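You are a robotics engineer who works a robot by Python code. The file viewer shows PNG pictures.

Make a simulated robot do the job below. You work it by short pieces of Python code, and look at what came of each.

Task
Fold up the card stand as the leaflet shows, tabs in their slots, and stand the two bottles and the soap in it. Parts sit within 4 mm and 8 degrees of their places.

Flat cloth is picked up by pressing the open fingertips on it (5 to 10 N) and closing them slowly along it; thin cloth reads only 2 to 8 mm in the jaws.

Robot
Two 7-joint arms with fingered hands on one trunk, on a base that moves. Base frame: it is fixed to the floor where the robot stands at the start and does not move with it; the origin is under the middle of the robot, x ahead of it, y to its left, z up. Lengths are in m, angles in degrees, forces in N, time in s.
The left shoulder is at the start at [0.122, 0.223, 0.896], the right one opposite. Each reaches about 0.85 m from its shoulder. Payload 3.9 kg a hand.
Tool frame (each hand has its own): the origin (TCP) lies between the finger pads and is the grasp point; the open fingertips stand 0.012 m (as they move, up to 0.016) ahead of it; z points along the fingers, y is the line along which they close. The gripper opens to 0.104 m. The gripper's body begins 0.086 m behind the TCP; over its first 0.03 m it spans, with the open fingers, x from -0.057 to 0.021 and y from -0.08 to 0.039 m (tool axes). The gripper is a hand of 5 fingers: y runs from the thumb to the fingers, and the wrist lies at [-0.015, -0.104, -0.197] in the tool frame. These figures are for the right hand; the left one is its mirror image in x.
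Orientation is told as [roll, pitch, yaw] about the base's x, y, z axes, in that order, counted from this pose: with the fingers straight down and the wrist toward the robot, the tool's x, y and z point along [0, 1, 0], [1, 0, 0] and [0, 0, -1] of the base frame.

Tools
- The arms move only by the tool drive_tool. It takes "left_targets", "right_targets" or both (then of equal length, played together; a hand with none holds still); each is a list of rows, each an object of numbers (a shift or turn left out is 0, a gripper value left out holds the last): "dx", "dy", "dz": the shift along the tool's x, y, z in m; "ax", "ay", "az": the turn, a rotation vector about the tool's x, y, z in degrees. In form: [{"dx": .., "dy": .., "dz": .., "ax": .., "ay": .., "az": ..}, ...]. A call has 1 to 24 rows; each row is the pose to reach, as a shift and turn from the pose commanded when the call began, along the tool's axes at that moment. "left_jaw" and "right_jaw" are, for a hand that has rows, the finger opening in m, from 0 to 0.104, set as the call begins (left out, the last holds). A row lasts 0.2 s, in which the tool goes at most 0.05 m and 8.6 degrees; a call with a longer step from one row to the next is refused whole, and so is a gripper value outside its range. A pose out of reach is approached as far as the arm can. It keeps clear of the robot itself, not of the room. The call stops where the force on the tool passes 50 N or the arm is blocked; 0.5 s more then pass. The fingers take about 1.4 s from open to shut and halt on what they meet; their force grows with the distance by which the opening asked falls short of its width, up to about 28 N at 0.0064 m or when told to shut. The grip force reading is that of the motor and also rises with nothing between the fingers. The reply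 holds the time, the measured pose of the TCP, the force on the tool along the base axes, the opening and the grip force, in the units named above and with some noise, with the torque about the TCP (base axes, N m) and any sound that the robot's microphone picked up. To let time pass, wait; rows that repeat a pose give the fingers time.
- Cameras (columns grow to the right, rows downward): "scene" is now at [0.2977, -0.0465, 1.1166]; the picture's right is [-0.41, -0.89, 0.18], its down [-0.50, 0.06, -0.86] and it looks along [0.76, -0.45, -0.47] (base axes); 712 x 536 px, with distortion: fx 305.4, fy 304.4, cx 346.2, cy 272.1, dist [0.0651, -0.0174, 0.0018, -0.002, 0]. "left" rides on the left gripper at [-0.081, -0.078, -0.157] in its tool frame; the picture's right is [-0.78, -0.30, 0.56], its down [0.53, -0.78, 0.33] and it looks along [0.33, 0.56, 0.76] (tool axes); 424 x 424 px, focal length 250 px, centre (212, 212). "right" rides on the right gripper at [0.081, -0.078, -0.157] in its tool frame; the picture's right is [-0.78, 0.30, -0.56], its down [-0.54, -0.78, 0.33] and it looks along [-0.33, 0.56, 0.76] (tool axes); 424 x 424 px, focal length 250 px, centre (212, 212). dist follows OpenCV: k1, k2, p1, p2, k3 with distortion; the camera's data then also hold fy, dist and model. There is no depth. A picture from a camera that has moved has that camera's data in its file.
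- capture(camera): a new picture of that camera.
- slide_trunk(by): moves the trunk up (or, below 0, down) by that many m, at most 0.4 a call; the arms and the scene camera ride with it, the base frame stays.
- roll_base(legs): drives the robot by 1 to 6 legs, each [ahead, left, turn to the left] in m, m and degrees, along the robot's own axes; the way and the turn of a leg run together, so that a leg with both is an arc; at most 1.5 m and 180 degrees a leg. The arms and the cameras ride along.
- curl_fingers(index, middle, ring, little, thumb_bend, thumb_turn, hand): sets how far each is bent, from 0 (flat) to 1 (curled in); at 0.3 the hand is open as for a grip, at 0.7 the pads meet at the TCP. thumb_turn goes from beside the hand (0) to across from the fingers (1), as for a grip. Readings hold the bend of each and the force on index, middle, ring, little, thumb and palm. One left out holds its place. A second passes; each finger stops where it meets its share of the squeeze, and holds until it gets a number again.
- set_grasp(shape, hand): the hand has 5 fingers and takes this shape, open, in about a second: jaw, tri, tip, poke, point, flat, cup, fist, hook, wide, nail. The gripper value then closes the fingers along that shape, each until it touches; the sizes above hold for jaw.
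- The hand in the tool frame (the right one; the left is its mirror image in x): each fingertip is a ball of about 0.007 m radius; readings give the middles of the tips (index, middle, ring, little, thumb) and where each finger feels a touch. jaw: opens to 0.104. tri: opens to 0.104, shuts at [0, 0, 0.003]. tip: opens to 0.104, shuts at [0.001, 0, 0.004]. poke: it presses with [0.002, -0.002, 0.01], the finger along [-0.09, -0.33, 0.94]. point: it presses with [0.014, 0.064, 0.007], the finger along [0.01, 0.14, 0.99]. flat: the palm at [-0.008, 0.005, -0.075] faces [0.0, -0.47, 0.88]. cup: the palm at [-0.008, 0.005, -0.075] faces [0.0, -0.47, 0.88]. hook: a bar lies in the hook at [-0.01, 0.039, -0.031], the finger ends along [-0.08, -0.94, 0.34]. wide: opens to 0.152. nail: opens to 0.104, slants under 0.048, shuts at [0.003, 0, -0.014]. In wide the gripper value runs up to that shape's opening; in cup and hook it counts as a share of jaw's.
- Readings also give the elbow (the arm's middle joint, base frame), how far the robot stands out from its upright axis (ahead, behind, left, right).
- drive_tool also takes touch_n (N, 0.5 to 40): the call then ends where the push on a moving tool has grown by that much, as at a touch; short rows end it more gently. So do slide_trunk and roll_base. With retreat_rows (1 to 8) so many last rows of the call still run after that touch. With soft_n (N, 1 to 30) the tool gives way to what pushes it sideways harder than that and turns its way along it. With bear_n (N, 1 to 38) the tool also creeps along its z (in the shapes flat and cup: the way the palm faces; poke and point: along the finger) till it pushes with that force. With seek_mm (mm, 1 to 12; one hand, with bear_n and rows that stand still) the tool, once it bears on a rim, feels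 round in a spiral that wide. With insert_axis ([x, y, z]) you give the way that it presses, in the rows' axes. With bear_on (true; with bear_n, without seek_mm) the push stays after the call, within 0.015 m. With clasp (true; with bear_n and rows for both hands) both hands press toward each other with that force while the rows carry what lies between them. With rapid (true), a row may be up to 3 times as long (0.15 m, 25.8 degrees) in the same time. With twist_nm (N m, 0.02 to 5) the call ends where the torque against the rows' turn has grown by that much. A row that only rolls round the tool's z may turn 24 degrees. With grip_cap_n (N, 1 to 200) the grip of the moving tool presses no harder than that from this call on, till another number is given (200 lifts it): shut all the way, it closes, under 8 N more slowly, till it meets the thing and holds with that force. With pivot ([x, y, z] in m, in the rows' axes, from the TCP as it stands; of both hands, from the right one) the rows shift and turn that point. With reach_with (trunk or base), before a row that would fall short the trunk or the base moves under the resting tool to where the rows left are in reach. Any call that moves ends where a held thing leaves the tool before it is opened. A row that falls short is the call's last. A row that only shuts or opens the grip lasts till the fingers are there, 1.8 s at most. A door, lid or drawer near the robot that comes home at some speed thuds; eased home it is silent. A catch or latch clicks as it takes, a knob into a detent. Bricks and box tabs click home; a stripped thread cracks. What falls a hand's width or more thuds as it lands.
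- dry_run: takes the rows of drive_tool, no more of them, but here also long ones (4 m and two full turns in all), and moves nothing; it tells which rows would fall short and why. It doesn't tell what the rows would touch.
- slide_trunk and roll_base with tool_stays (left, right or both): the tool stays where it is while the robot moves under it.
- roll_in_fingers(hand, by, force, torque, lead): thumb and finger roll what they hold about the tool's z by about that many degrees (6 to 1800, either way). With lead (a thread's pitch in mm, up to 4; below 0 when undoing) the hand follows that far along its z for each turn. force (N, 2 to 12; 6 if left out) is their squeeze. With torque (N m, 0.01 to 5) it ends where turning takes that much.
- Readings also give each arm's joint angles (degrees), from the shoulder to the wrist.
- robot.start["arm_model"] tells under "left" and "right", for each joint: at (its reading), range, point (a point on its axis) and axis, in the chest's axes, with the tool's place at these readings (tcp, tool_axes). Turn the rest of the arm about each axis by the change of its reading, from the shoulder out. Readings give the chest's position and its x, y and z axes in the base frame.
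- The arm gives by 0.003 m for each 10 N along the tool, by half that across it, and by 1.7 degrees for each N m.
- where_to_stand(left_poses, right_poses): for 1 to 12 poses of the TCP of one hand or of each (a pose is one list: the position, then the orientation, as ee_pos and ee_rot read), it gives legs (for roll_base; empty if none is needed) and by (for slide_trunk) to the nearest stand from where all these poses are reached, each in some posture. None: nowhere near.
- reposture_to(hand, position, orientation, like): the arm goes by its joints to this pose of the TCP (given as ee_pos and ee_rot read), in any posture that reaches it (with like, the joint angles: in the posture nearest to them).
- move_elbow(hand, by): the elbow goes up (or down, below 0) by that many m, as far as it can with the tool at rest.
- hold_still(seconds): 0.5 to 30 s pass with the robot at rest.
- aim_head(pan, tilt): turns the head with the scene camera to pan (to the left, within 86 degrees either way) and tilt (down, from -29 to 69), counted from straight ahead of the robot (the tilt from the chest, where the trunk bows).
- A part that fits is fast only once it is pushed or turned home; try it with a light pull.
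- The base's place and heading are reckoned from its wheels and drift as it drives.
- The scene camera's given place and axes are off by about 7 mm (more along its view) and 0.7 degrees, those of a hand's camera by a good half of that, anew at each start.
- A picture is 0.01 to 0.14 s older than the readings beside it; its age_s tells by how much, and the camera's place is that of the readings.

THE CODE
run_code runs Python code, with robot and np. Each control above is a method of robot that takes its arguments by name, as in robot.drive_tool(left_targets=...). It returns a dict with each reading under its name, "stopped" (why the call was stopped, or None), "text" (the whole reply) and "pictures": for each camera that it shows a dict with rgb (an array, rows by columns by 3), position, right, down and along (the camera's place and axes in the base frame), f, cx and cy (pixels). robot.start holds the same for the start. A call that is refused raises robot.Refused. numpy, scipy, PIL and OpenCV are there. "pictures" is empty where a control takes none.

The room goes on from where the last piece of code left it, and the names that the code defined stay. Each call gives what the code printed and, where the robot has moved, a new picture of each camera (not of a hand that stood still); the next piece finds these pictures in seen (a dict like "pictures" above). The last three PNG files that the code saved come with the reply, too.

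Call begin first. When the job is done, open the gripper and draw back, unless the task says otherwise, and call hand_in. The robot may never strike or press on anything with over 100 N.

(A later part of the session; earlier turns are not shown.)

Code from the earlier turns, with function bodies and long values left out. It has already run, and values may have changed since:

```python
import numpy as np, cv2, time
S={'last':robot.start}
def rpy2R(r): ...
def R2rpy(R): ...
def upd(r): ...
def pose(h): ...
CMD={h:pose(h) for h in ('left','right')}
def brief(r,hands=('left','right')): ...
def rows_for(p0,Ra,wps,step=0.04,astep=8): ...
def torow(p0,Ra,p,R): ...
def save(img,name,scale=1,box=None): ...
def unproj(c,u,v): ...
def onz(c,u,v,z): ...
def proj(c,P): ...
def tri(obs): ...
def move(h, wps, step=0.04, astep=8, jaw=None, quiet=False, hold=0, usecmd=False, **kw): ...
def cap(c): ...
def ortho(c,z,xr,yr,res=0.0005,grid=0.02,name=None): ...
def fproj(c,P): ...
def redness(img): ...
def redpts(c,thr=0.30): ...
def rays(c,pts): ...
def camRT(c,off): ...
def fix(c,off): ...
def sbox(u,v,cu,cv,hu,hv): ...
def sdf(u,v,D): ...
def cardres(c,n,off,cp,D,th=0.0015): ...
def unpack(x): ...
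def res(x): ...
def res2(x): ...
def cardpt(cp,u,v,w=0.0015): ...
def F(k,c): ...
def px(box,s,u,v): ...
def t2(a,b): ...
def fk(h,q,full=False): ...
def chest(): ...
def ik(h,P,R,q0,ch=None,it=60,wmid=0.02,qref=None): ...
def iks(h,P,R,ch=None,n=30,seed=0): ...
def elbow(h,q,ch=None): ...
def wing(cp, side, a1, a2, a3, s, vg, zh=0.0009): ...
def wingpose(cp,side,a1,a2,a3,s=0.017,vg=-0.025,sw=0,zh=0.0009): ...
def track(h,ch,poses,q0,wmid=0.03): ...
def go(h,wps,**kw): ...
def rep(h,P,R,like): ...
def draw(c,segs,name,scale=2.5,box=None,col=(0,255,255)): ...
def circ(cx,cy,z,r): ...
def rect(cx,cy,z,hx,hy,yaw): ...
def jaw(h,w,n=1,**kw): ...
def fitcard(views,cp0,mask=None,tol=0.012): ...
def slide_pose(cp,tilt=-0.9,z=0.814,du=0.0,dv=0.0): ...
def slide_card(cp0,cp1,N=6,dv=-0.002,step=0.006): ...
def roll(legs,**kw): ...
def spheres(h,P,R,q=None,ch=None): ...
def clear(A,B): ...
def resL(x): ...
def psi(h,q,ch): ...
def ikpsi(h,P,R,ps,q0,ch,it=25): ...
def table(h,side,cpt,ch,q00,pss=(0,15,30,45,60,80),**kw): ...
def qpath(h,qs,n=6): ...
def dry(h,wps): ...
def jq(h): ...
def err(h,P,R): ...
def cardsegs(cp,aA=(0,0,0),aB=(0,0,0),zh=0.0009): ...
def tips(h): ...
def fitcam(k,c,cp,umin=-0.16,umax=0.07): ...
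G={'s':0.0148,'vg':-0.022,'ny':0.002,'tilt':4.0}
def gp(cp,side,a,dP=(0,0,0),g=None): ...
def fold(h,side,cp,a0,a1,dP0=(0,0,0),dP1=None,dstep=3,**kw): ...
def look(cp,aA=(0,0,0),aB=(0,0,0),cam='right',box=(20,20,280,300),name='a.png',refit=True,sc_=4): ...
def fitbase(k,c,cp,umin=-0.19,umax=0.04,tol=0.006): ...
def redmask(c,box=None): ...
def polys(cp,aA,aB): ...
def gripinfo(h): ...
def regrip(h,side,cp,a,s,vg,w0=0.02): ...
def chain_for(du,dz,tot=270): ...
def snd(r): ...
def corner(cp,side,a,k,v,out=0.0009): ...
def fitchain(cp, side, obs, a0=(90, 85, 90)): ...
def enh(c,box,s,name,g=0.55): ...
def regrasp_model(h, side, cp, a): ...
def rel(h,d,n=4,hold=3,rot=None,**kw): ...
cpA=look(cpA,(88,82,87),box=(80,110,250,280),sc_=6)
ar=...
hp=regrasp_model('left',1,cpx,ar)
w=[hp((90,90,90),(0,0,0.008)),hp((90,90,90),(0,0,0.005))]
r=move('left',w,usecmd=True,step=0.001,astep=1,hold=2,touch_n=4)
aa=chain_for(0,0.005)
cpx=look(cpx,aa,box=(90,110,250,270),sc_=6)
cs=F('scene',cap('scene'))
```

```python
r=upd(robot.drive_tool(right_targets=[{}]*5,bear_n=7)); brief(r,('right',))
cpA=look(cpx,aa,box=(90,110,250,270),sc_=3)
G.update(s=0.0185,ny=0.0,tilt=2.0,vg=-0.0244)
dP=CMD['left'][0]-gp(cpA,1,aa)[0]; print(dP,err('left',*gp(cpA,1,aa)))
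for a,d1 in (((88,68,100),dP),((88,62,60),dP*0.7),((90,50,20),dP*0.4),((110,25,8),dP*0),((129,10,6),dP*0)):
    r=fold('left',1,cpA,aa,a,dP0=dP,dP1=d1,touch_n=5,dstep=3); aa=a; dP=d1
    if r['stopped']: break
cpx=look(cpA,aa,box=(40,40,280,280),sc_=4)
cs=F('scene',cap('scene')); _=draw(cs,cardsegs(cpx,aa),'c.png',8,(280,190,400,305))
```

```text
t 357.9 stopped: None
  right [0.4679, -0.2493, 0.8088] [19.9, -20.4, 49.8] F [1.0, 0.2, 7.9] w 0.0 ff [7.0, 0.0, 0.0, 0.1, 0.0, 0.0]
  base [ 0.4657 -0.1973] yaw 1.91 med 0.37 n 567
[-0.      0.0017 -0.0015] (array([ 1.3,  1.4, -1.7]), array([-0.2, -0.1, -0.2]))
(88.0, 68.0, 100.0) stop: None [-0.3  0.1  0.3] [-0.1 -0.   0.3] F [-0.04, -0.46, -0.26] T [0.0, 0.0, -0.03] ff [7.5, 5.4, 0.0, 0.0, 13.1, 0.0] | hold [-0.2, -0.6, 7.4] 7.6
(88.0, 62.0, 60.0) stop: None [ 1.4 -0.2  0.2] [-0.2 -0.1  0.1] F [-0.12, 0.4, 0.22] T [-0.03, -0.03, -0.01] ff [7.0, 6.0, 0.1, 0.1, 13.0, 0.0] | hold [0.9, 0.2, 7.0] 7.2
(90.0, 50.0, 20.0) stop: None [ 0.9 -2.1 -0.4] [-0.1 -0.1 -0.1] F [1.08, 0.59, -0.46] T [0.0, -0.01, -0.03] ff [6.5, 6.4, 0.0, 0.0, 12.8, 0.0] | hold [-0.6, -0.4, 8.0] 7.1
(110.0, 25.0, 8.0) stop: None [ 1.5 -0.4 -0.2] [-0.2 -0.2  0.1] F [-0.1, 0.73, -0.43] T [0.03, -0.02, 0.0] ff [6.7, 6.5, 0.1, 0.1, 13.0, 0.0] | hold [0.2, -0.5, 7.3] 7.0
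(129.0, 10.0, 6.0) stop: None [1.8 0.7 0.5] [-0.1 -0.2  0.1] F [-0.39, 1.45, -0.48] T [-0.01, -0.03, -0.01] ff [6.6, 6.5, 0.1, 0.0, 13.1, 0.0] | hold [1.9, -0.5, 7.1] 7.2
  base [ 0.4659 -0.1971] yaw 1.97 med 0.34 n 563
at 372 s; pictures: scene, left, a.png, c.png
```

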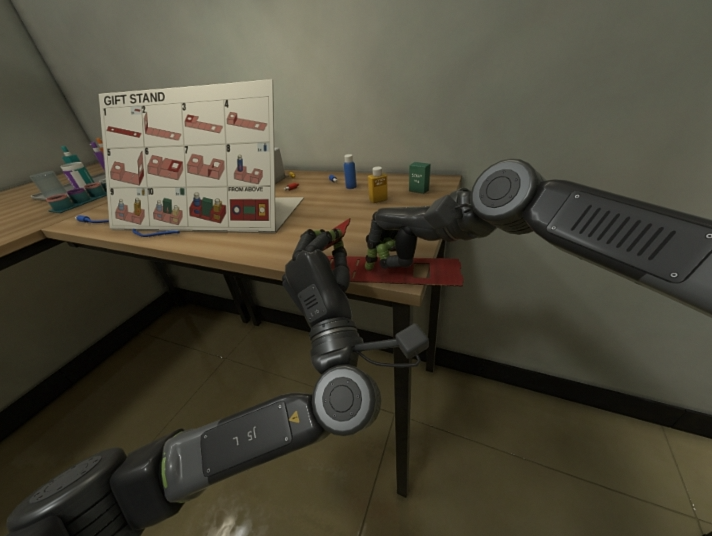

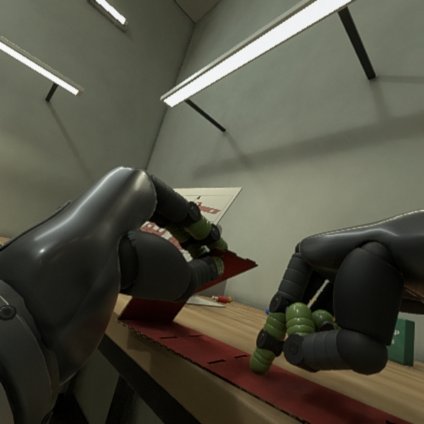

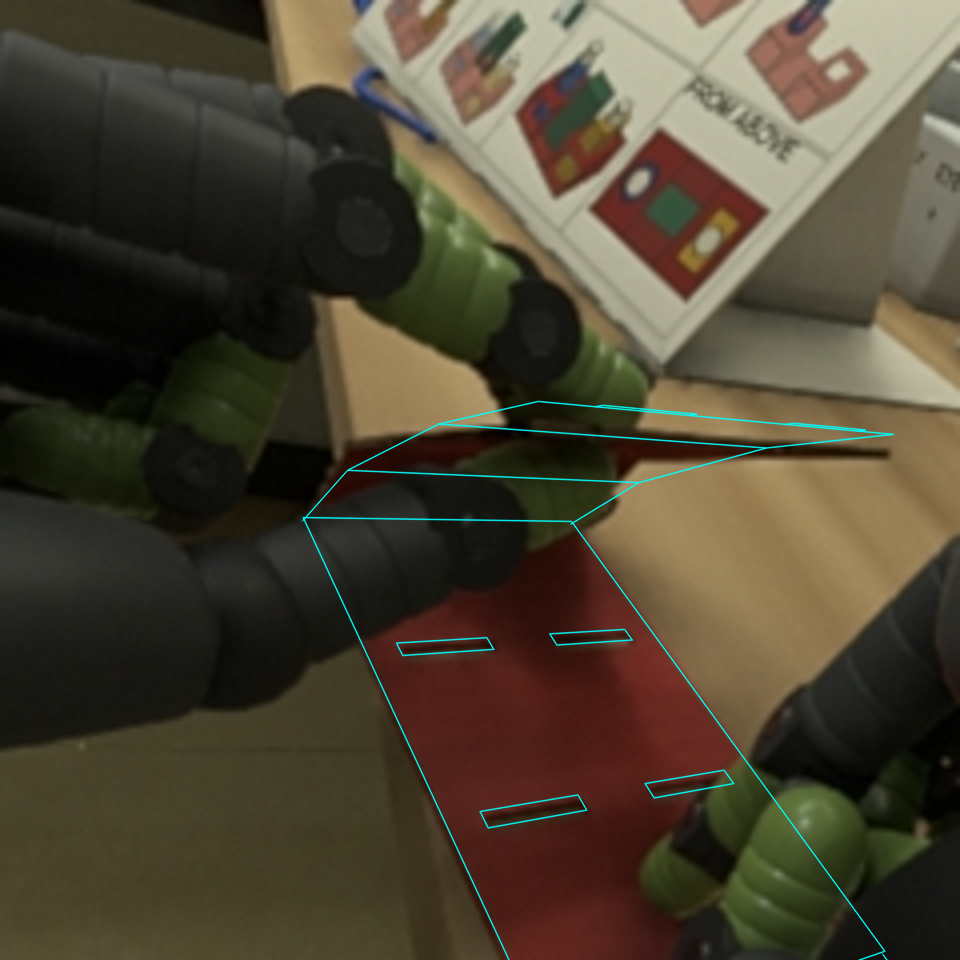

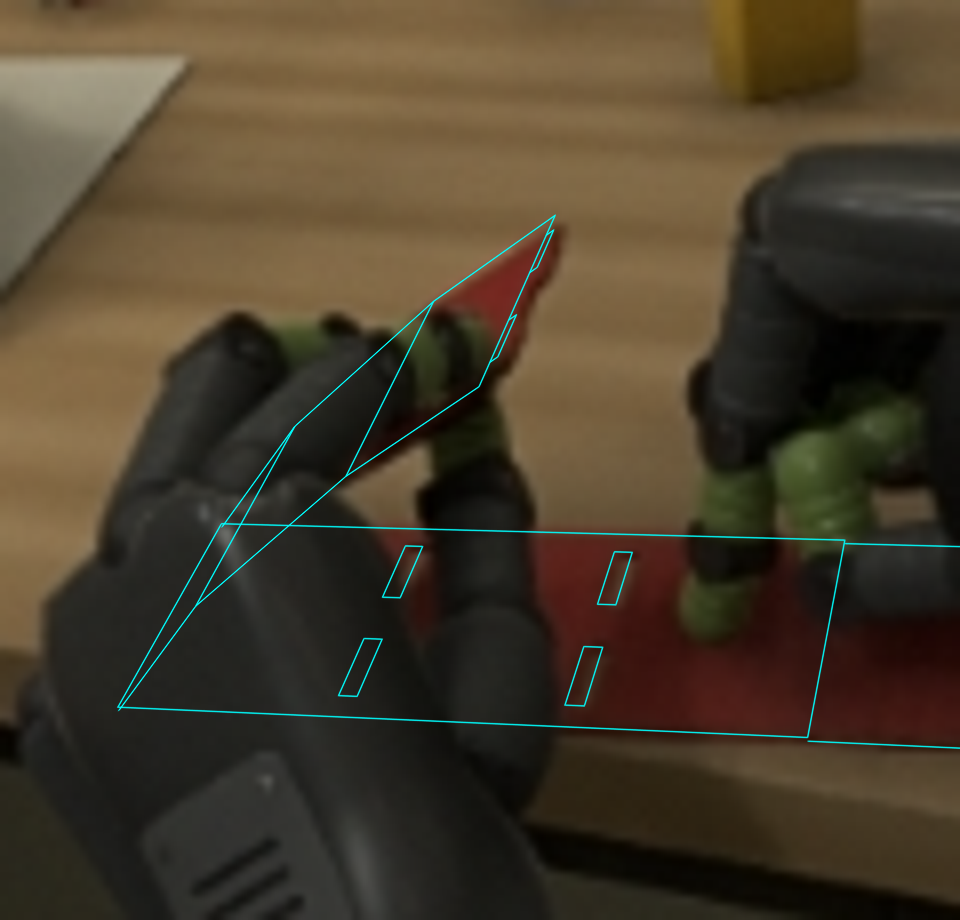

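```python
ar=fitchain(cpx,1,[(S['c'],(40,40),4,[(1,1,635,456),(1,-1,345,437),(3,1,890,452)]),(cs,(280,190),8,[(3,1,563,226),(2,1,440,300)])],a0=(120,25,5))
hp=regrasp_model('left',1,cpx,ar)
def hfold(h,hp,a0,a1,dstep=2.5,**kw):
    a0=np.array(a0,float);a1=np.array(a1,float);n=max(1,int(np.ceil(max(np.abs(a1-a0).max(),abs((a1-a0).sum()))/dstep)))
    w=[hp(a0+(a1-a0)*t) for t in np.linspace(0,1,n+1)[1:]]
    r=move(h,w,usecmd=True,quiet=True,hold=2,**kw); o='right' if h=='left' else 'left'
    print(tuple(np.round(a1,1).tolist()),'stop:',r['stopped'],*err(h,*w[-1]),'F',r.get(h+'_mean force',r[h+'_wrist_force']),'ff',r[h+'_finger forces'],'| hold',r[o+'_wrist_force']); snd(r); return r
aa=(131,18,4); r=hfold('left',hp,ar,aa,touch_n=5)
cpx=look(cpx,aa,box=(40,40,280,280),sc_=4)
cs=F('scene',cap('scene')); _=draw(cs,cardsegs(cpx,aa),'c.png',8,(280,190,400,305))
```

```text
angles [120.2  27.3   0.8] sum 148.3 rms px 0.53 edge u -0.0156 z 0.0751 [ 0.7424 -0.59  ]
hand in wall frame (s,n,v) [ 0.0202 -0.003  -0.0246]
(131.0, 18.0, 4.0) stop: None [ 0.4 -1.  -0.6] [-0.1 -0.1  0.3] F [-0.56, 1.64, -1.43] ff [6.8, 6.4, 0.0, 0.0, 13.3, 0.1] | hold [0.6, -1.2, 7.2]
  base [ 0.4659 -0.1973] yaw 1.89 med 0.25 n 541
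at 374 s; pictures: scene, left, a.png, c.png
```

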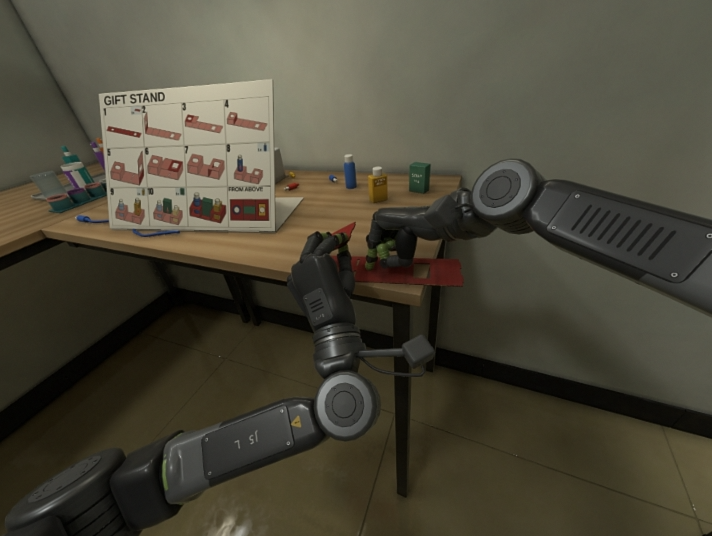

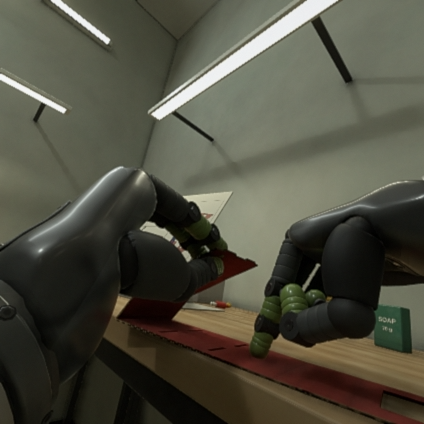

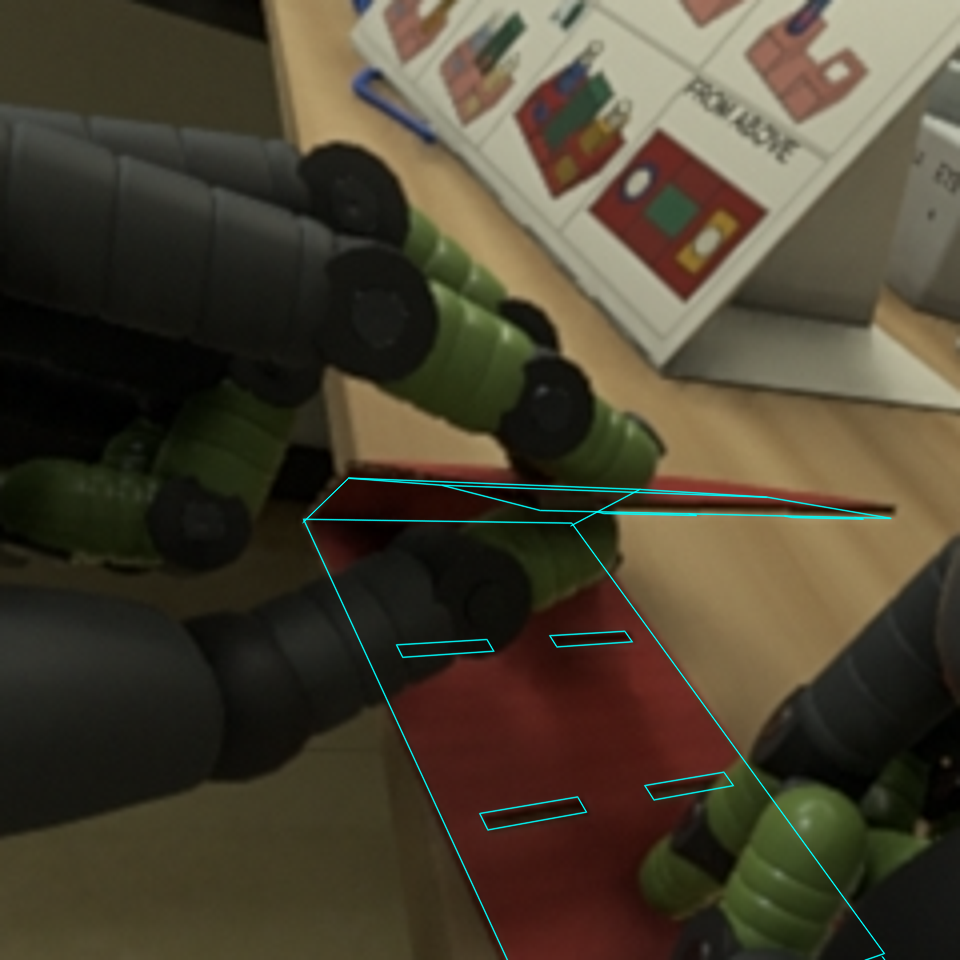

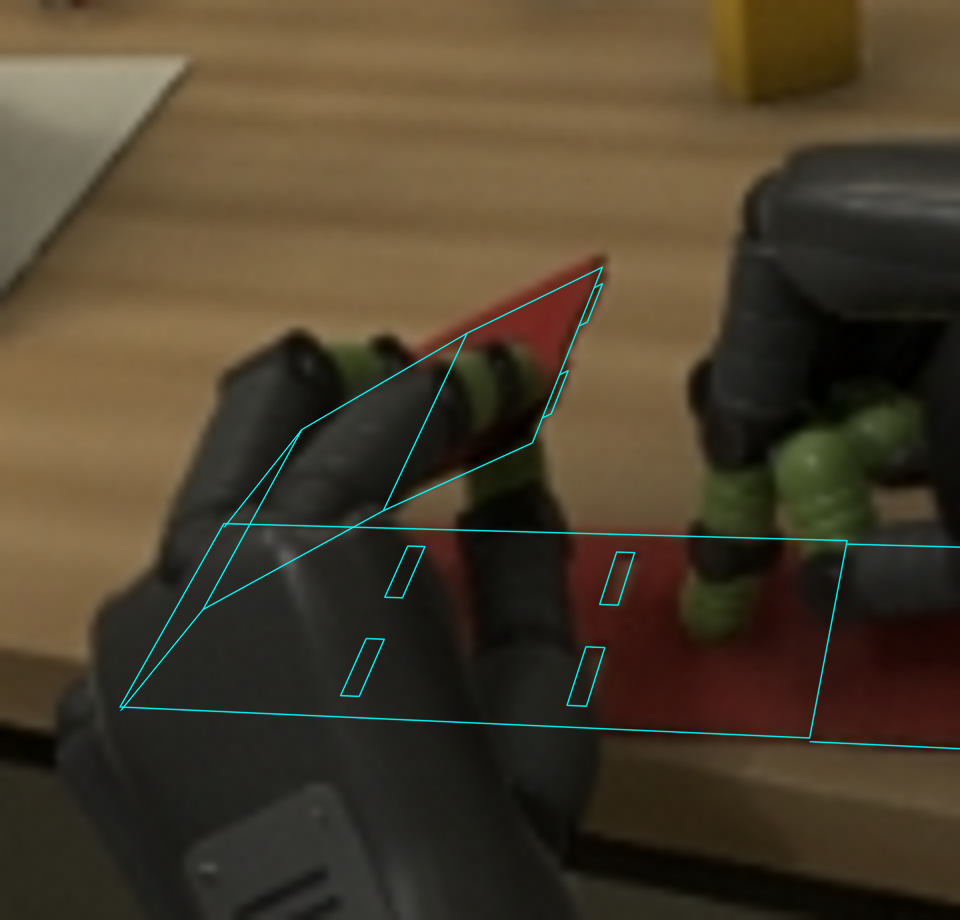

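```python
r=hfold('left',hp,aa,(134.5,18,4),touch_n=5); aa=(134.5,18,4)
cs=F('scene',cap('scene')); cr=F('right',cap('right')); _=draw(cr,cardsegs(cpx,aa),'b.png',4,(90,120,280,220))
for a in ((100,50,3),(88,90,1),(70,111,-1),(55,127,-4)):
    r=hfold('left',hp,aa,a,touch_n=5); aa=a
    if r['stopped']: break
cpx=look(cpx,aa,box=(70,100,260,260),sc_=5)
cs=F('scene',cap('scene')); _=draw(cs,cardsegs(cpx,aa),'c.png',8,(270,215,390,305))
```

```text
(134.5, 18.0, 4.0) stop: None [ 1.3  0.3 -0. ] [-0.2 -0.2  0.2] F [-0.2, 2.56, -1.28] ff [6.9, 6.2, 0.0, 0.1, 13.3, 0.1] | hold [-0.4, -0.4, 7.9]
(100.0, 50.0, 3.0) stop: None [ 0.8 -2.7  0.7] [ 0.1 -0.1  0.3] F [-0.21, 0.06, 0.46] ff [6.6, 6.4, 0.0, 0.1, 12.8, 0.0] | hold [0.1, -0.3, 7.7]
(88.0, 90.0, 1.0) stop: None [1.1 0.1 0.1] [-0.1 -0.   0.2] F [-0.05, -0.72, 0.44] ff [6.3, 7.1, 0.0, 0.0, 13.0, 0.1] | hold [-0.5, -0.1, 7.0]
(70.0, 111.0, -1.0) stop: None [-0.1  0.2  1.1] [-0.   0.1  0.1] F [0.45, -0.66, 0.56] ff [6.4, 7.1, 0.0, 0.1, 12.9, 0.0] | hold [-0.1, -1.0, 7.6]
(55.0, 127.0, -4.0) stop: None [ 1.4 -1.6  0.8] [ 0.3 -0.2  0.1] F [0.93, -0.51, 0.53] ff [6.7, 6.7, 0.0, 0.0, 12.8, 0.0] | hold [-0.3, 0.0, 6.9]
  base [ 0.466  -0.1973] yaw 1.95 med 0.38 n 590
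at 387 s; pictures: scene, left, b.png, a.png, c.png
```

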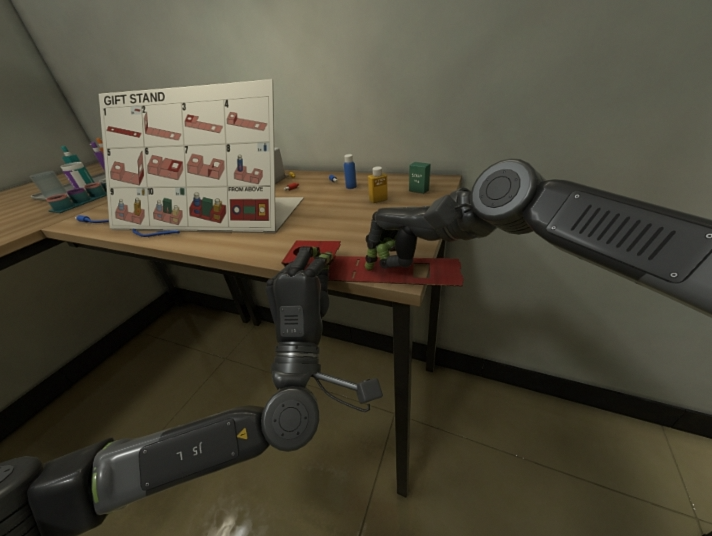

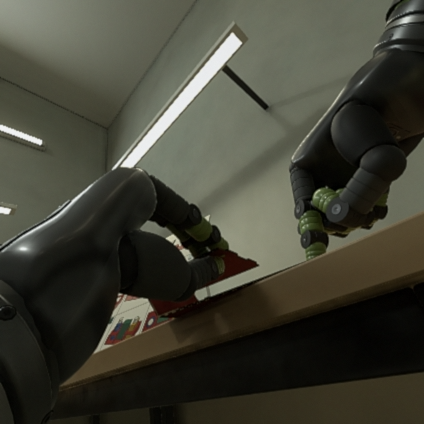

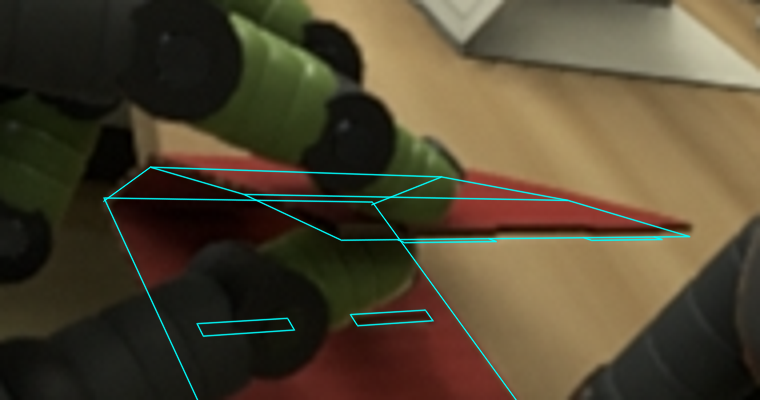

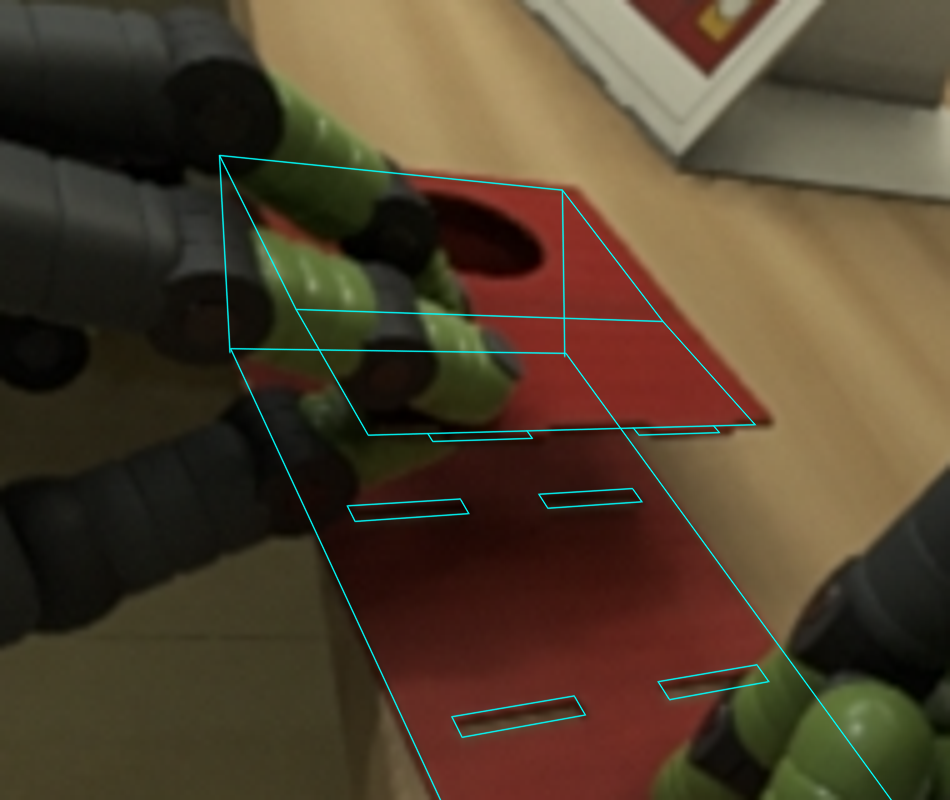

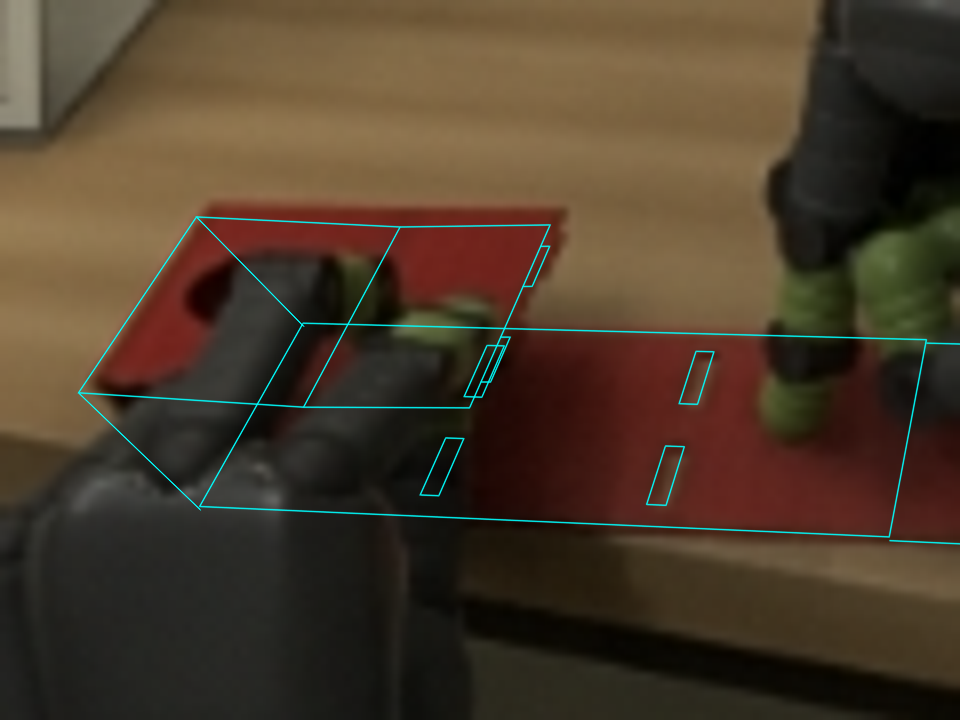

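```python
ar=fitchain(cpx,1,[(S['c'],(70,100),5,[(1,1,578,187),(3,1,775,421)]),(cs,(270,215),8,[(1,1,210,203),(3,1,568,208),(2,1,412,210),(1,-1,92,383)])],a0=(60,121,-4))
hp=regrasp_model('left',1,cpx,ar)
aa=(51,131,-7); r=hfold('left',hp,ar,aa,touch_n=3,dstep=1.2)
cpx=look(cpx,aa,box=(70,100,260,260),sc_=5)
cs=F('scene',cap('scene')); _=draw(cs,cardsegs(cpx,aa),'c.png',8,(270,215,390,305))
```

```text
angles [ 64.  117.1  -2.7] sum 178.4 rms px 0.36 edge u 0.0048 z 0.0324 [-0.1369  0.1166]
hand in wall frame (s,n,v) [ 0.0151  0.0003 -0.0247]
(51.0, 131.0, -7.0) stop: None [ 0.4 -1.9 -0.2] [-0.3 -0.2 -0.2] F [0.05, -0.96, 0.98] ff [6.7, 6.7, 0.0, 0.0, 12.8, 0.0] | hold [-0.4, -1.2, 7.3]
  base [ 0.4659 -0.1973] yaw 1.94 med 0.33 n 561
at 390 s; pictures: scene, left, a.png, c.png
```

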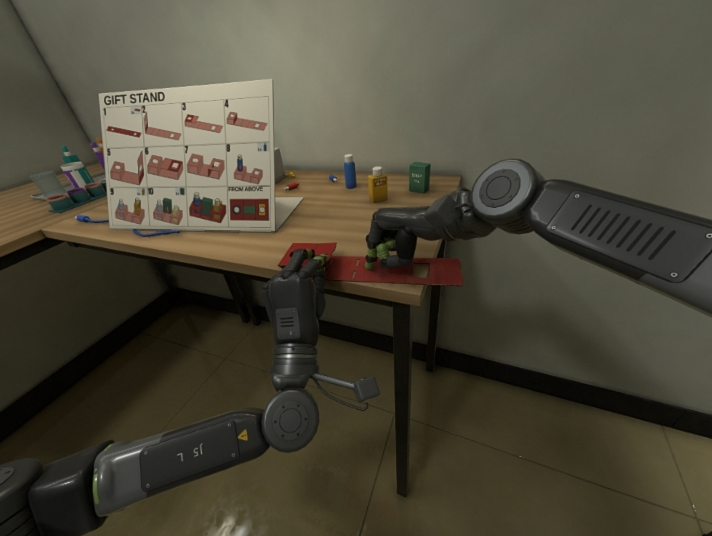

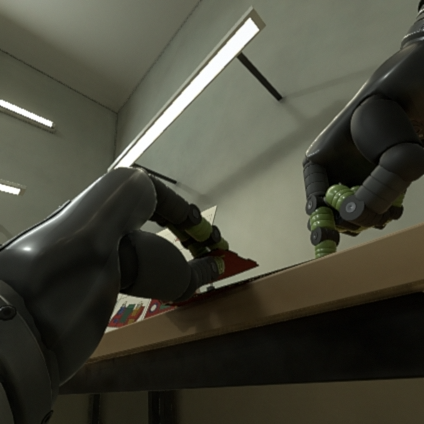

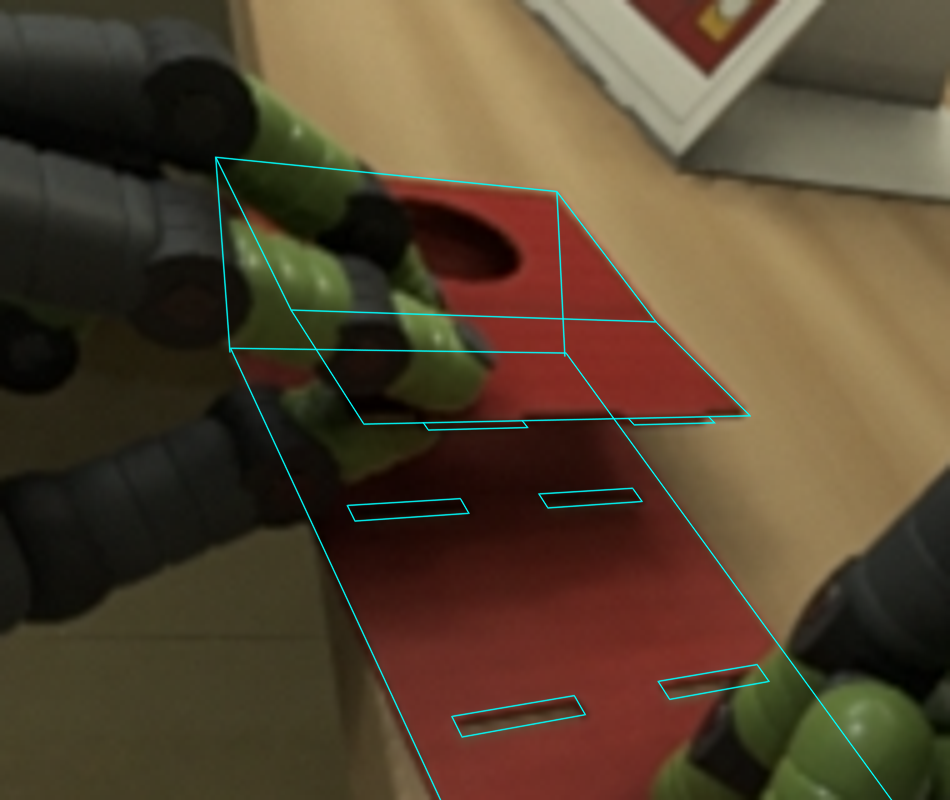

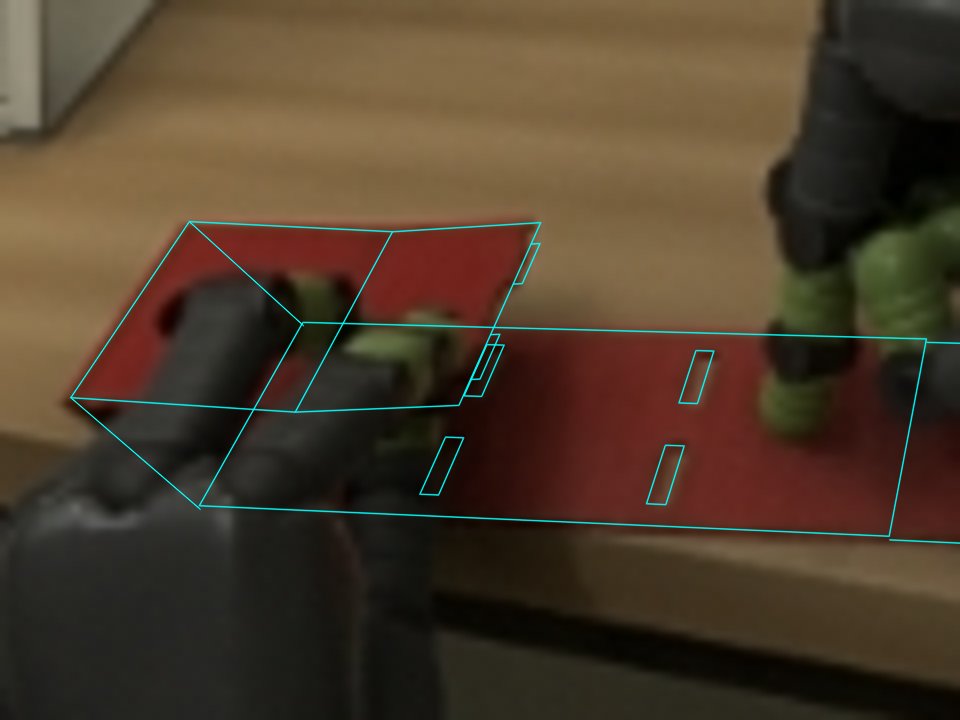

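```python
cpA=cpx.copy(); dP=CMD['left'][0]-gp(cpA,1,aa)[0]; print(dP)
d2=np.array([0,0.002,-0.0015])
for a,d1 in (((72,100,2),dP),((85,72,30),d2),((85,66,75),d2),((85,63,105),d2),((85,63,122),d2)):
    r=fold('left',1,cpA,aa,a,dP0=dP,dP1=d1,touch_n=4,dstep=3); aa=a; dP=d1
    if r['stopped']: break
cpx=look(cpA,aa,box=(80,90,250,250),sc_=6); gripinfo('left'); print(r.get('left_touch'))
cs=F('scene',cap('scene')); _=draw(cs,cardsegs(cpx,aa),'c.png',8,(280,205,400,305))
```

```text
[-0.0003  0.0034 -0.0006]
(72.0, 100.0, 2.0) stop: None [0.5 0.3 0.4] [ 0.1 -0.   0.4] F [-0.08, 0.33, 0.53] T [-0.01, -0.01, -0.05] ff [7.1, 6.2, 0.0, 0.0, 13.2, 0.1] | hold [0.2, -0.6, 7.6] 7.0
(85.0, 72.0, 30.0) stop: None [ 0.5  0.7 -0.9] [-0.2 -0.1  0.5] F [-0.18, 0.44, -0.42] T [0.0, 0.0, 0.0] ff [7.7, 5.2, 0.0, 0.1, 13.4, 0.0] | hold [0.1, -0.3, 7.0] 7.2
(85.0, 66.0, 75.0) stop: None [-0.4  0.8 -0.5] [-0.1  0.1  0.4] F [0.27, -0.02, -0.84] T [-0.06, 0.0, -0.01] ff [8.2, 4.5, 0.0, 0.0, 13.2, 0.0] | hold [-0.3, -1.2, 7.7] 7.4
(85.0, 63.0, 105.0) stop: None [0.5 0.2 1.1] [-0.2  0.1  0.2] F [0.19, 0.24, -0.9] T [-0.05, 0.02, -0.04] ff [8.3, 4.4, 0.0, 0.0, 13.3, 0.0] | hold [0.1, -0.4, 6.9] 7.3
(85.0, 63.0, 122.0) stop: None [ 2.1 -0.2 -0.1] [-0.2 -0.2  0.2] F [-0.46, 0.5, -1.24] T [-0.03, 0.01, -0.02] ff [8.2, 4.8, 0.1, 0.1, 13.2, 0.0] | hold [-0.3, -0.5, 7.6] 7.4
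  base [ 0.4664 -0.1971] yaw 1.73 med 0.29 n 580
tips [[-0.0091, 0.0039, 0.0039], [0.0095, 0.0046, 0.0039], [0.0008, -0.0077, 0.0021]] tilt 2.2 ny 0.0017
[[-0.0073, 0.0001, 0.0043], [0.0089, 0.0002, 0.0028], None, None, [0.0006, -0.0023, 0.0021]]
at 404 s; pictures: scene, left, a.png, c.png
```

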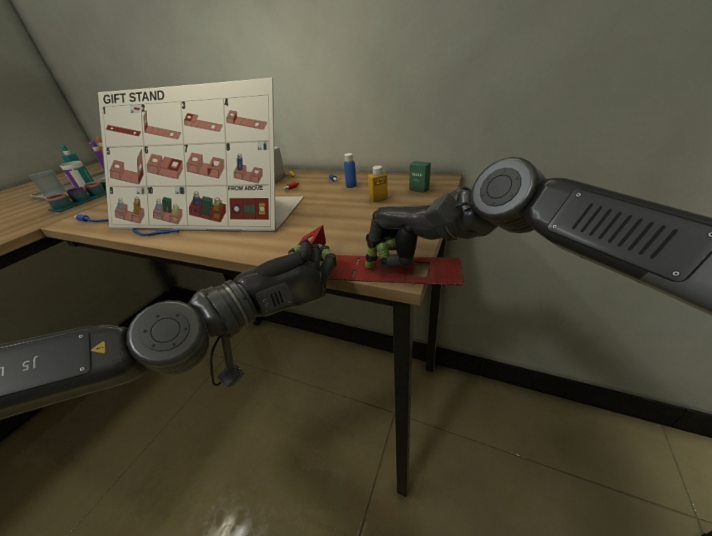

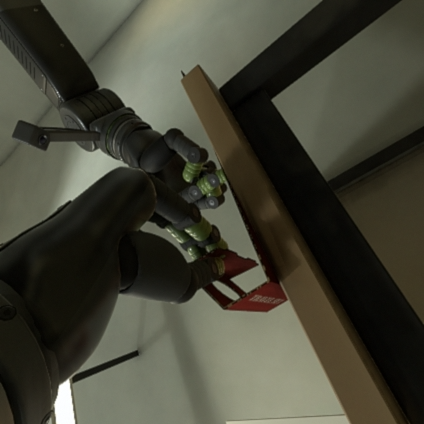

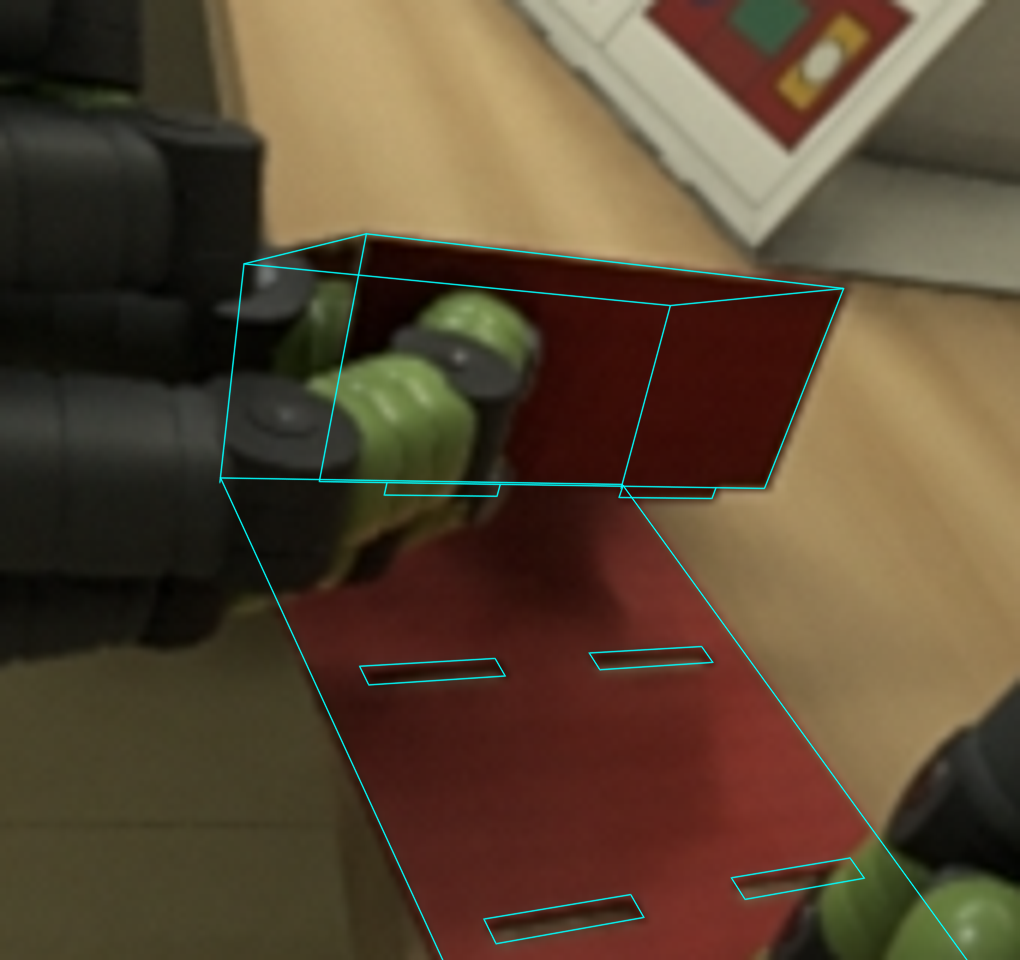

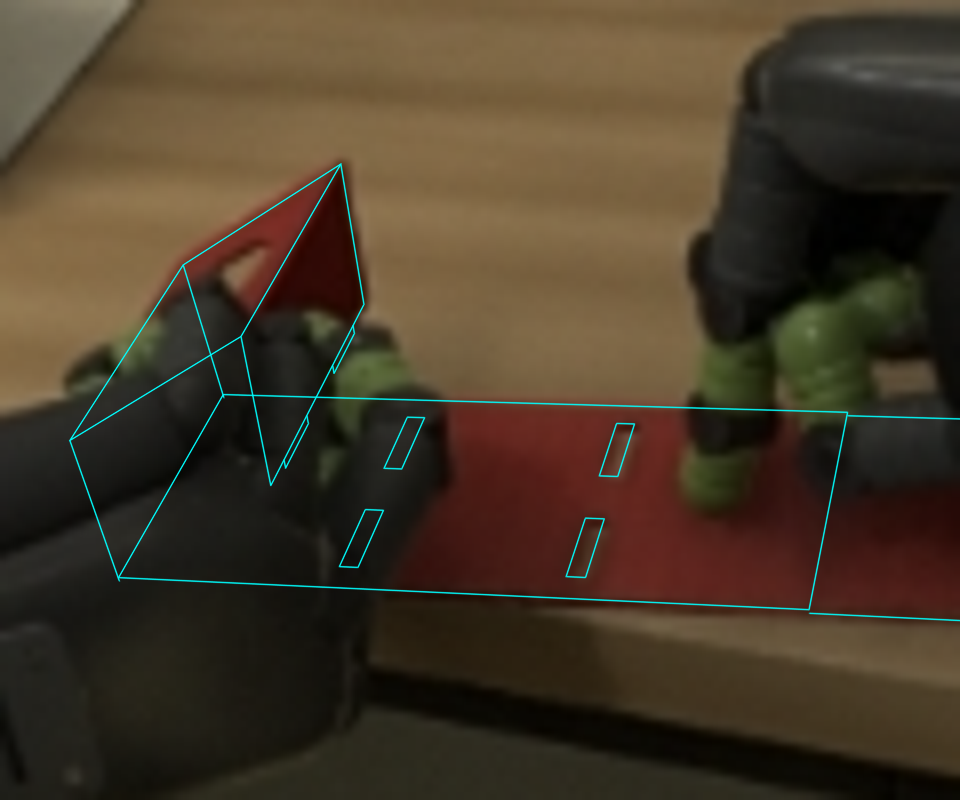

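```python
r=fold('left',1,cpA,aa,(85,62,126),dP0=dP,touch_n=4,dstep=1.5)
w=[gp(cpA,1,(86,70,114),dP),gp(cpA,1,(90,90,90),dP+[0,0,0.010]),gp(cpA,1,(90,90,90),dP+[0,0,0.0055])]
r=move('left',w,usecmd=True,step=0.0012,astep=1,hold=2,touch_n=3); print(err('left',*w[-1])); snd(r)
aa=chain_for(0,0.0055)
cpx=look(cpx,aa,box=(90,110,250,270),sc_=6)
cs=F('scene',cap('scene')); _=draw(cs,cardsegs(cpx,aa),'c.png',8,(280,215,400,305))
enh(S['c'],(130,165,230,225),10,'b.png')
```

```text
(85.0, 62.0, 126.0) stop: None [ 2.3 -0.2  0.3] [-0.2 -0.  -0. ] F [-0.93, 0.69, -0.72] T [-0.03, 0.0, -0.02] ff [8.2, 4.8, 0.1, 0.1, 13.1, 0.0] | hold [0.6, 0.1, 6.4] 7.3
t 410.0 stopped: None
  left [0.4429, -0.1751, 0.8215] [90.2, -2.1, -88.0] F [0.2, -0.2, 0.5] w 0.0001 ff [7.5, 5.1, 0.1, 0.0, 13.1, 0.0]
(array([ 2.2, -2.9, -0. ]), array([-0.1, -0.2,  0.1]))
  base [ 0.4662 -0.197 ] yaw 1.78 med 0.35 n 563
at 410 s; pictures: scene, left, a.png, c.png, b.png
```

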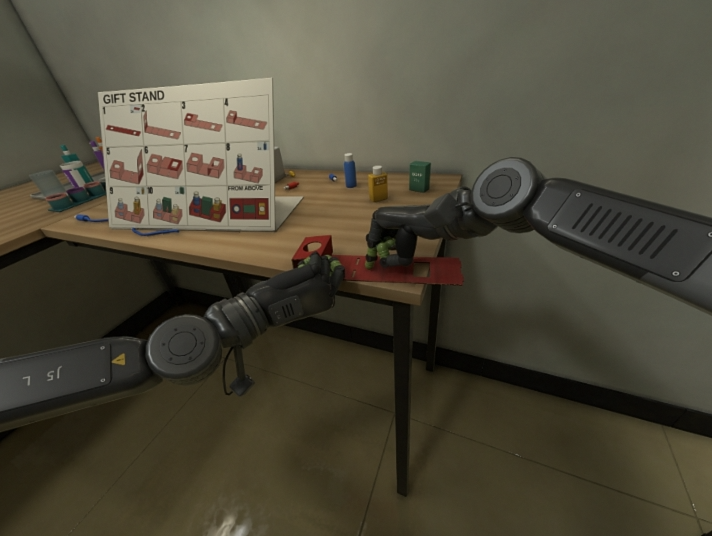

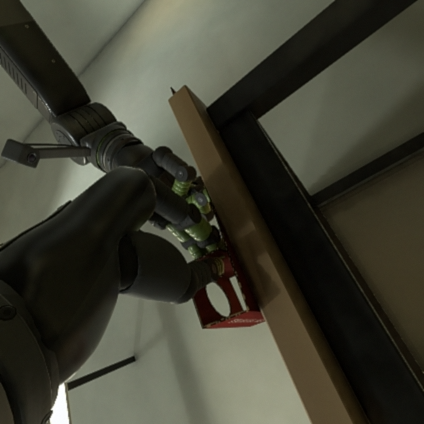

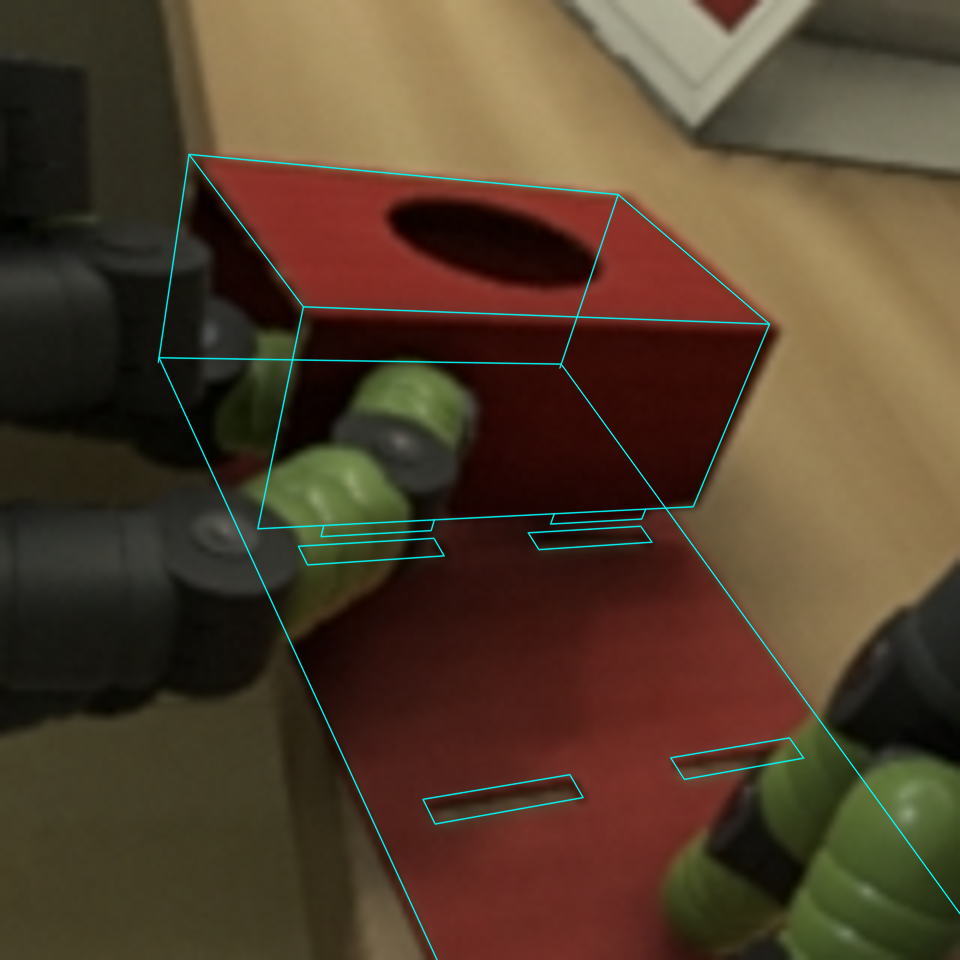

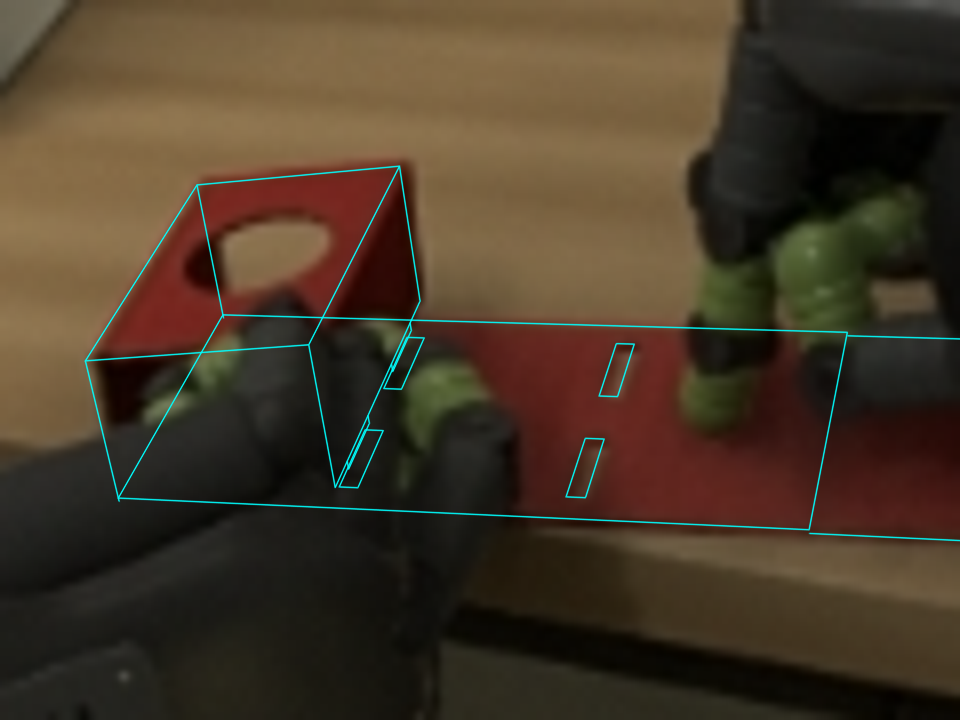

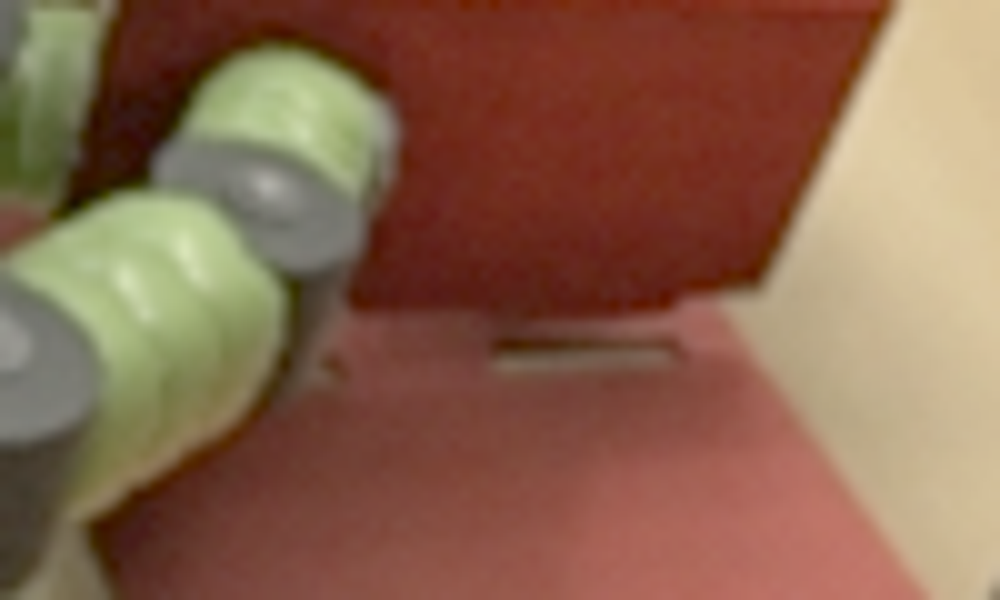

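```python
r=upd(robot.drive_tool(left_targets=[{}]*6,left_jaw=0.007)); brief(r); snd(r)
cpx=look(cpx,(90,90,90),box=(90,110,250,270),sc_=6)
cs=F('scene',cap('scene')); _=draw(cs,cardsegs(cpx,(90,90,90)),'c.png',8,(280,215,400,305))
enh(S['c'],(130,165,230,225),10,'b.png')
```

```text
t 412.2 stopped: None
  left [0.4429, -0.1752, 0.8214] [90.0, -2.1, -88.1] F [0.5, -0.2, 0.6] w 0.0064 ff [0.0, 0.0, 0.0, 0.1, 0.0, 0.1]
  right [0.467, -0.2491, 0.8089] [19.9, -20.4, 49.9] F [0.1, -0.7, 7.9] w 0.0 ff [7.3, 0.0, 0.0, 0.1, 0.0, 0.0]
  base [ 0.4664 -0.197 ] yaw 1.68 med 0.35 n 558
at 412 s; pictures: scene, left, a.png, c.png, b.png
```

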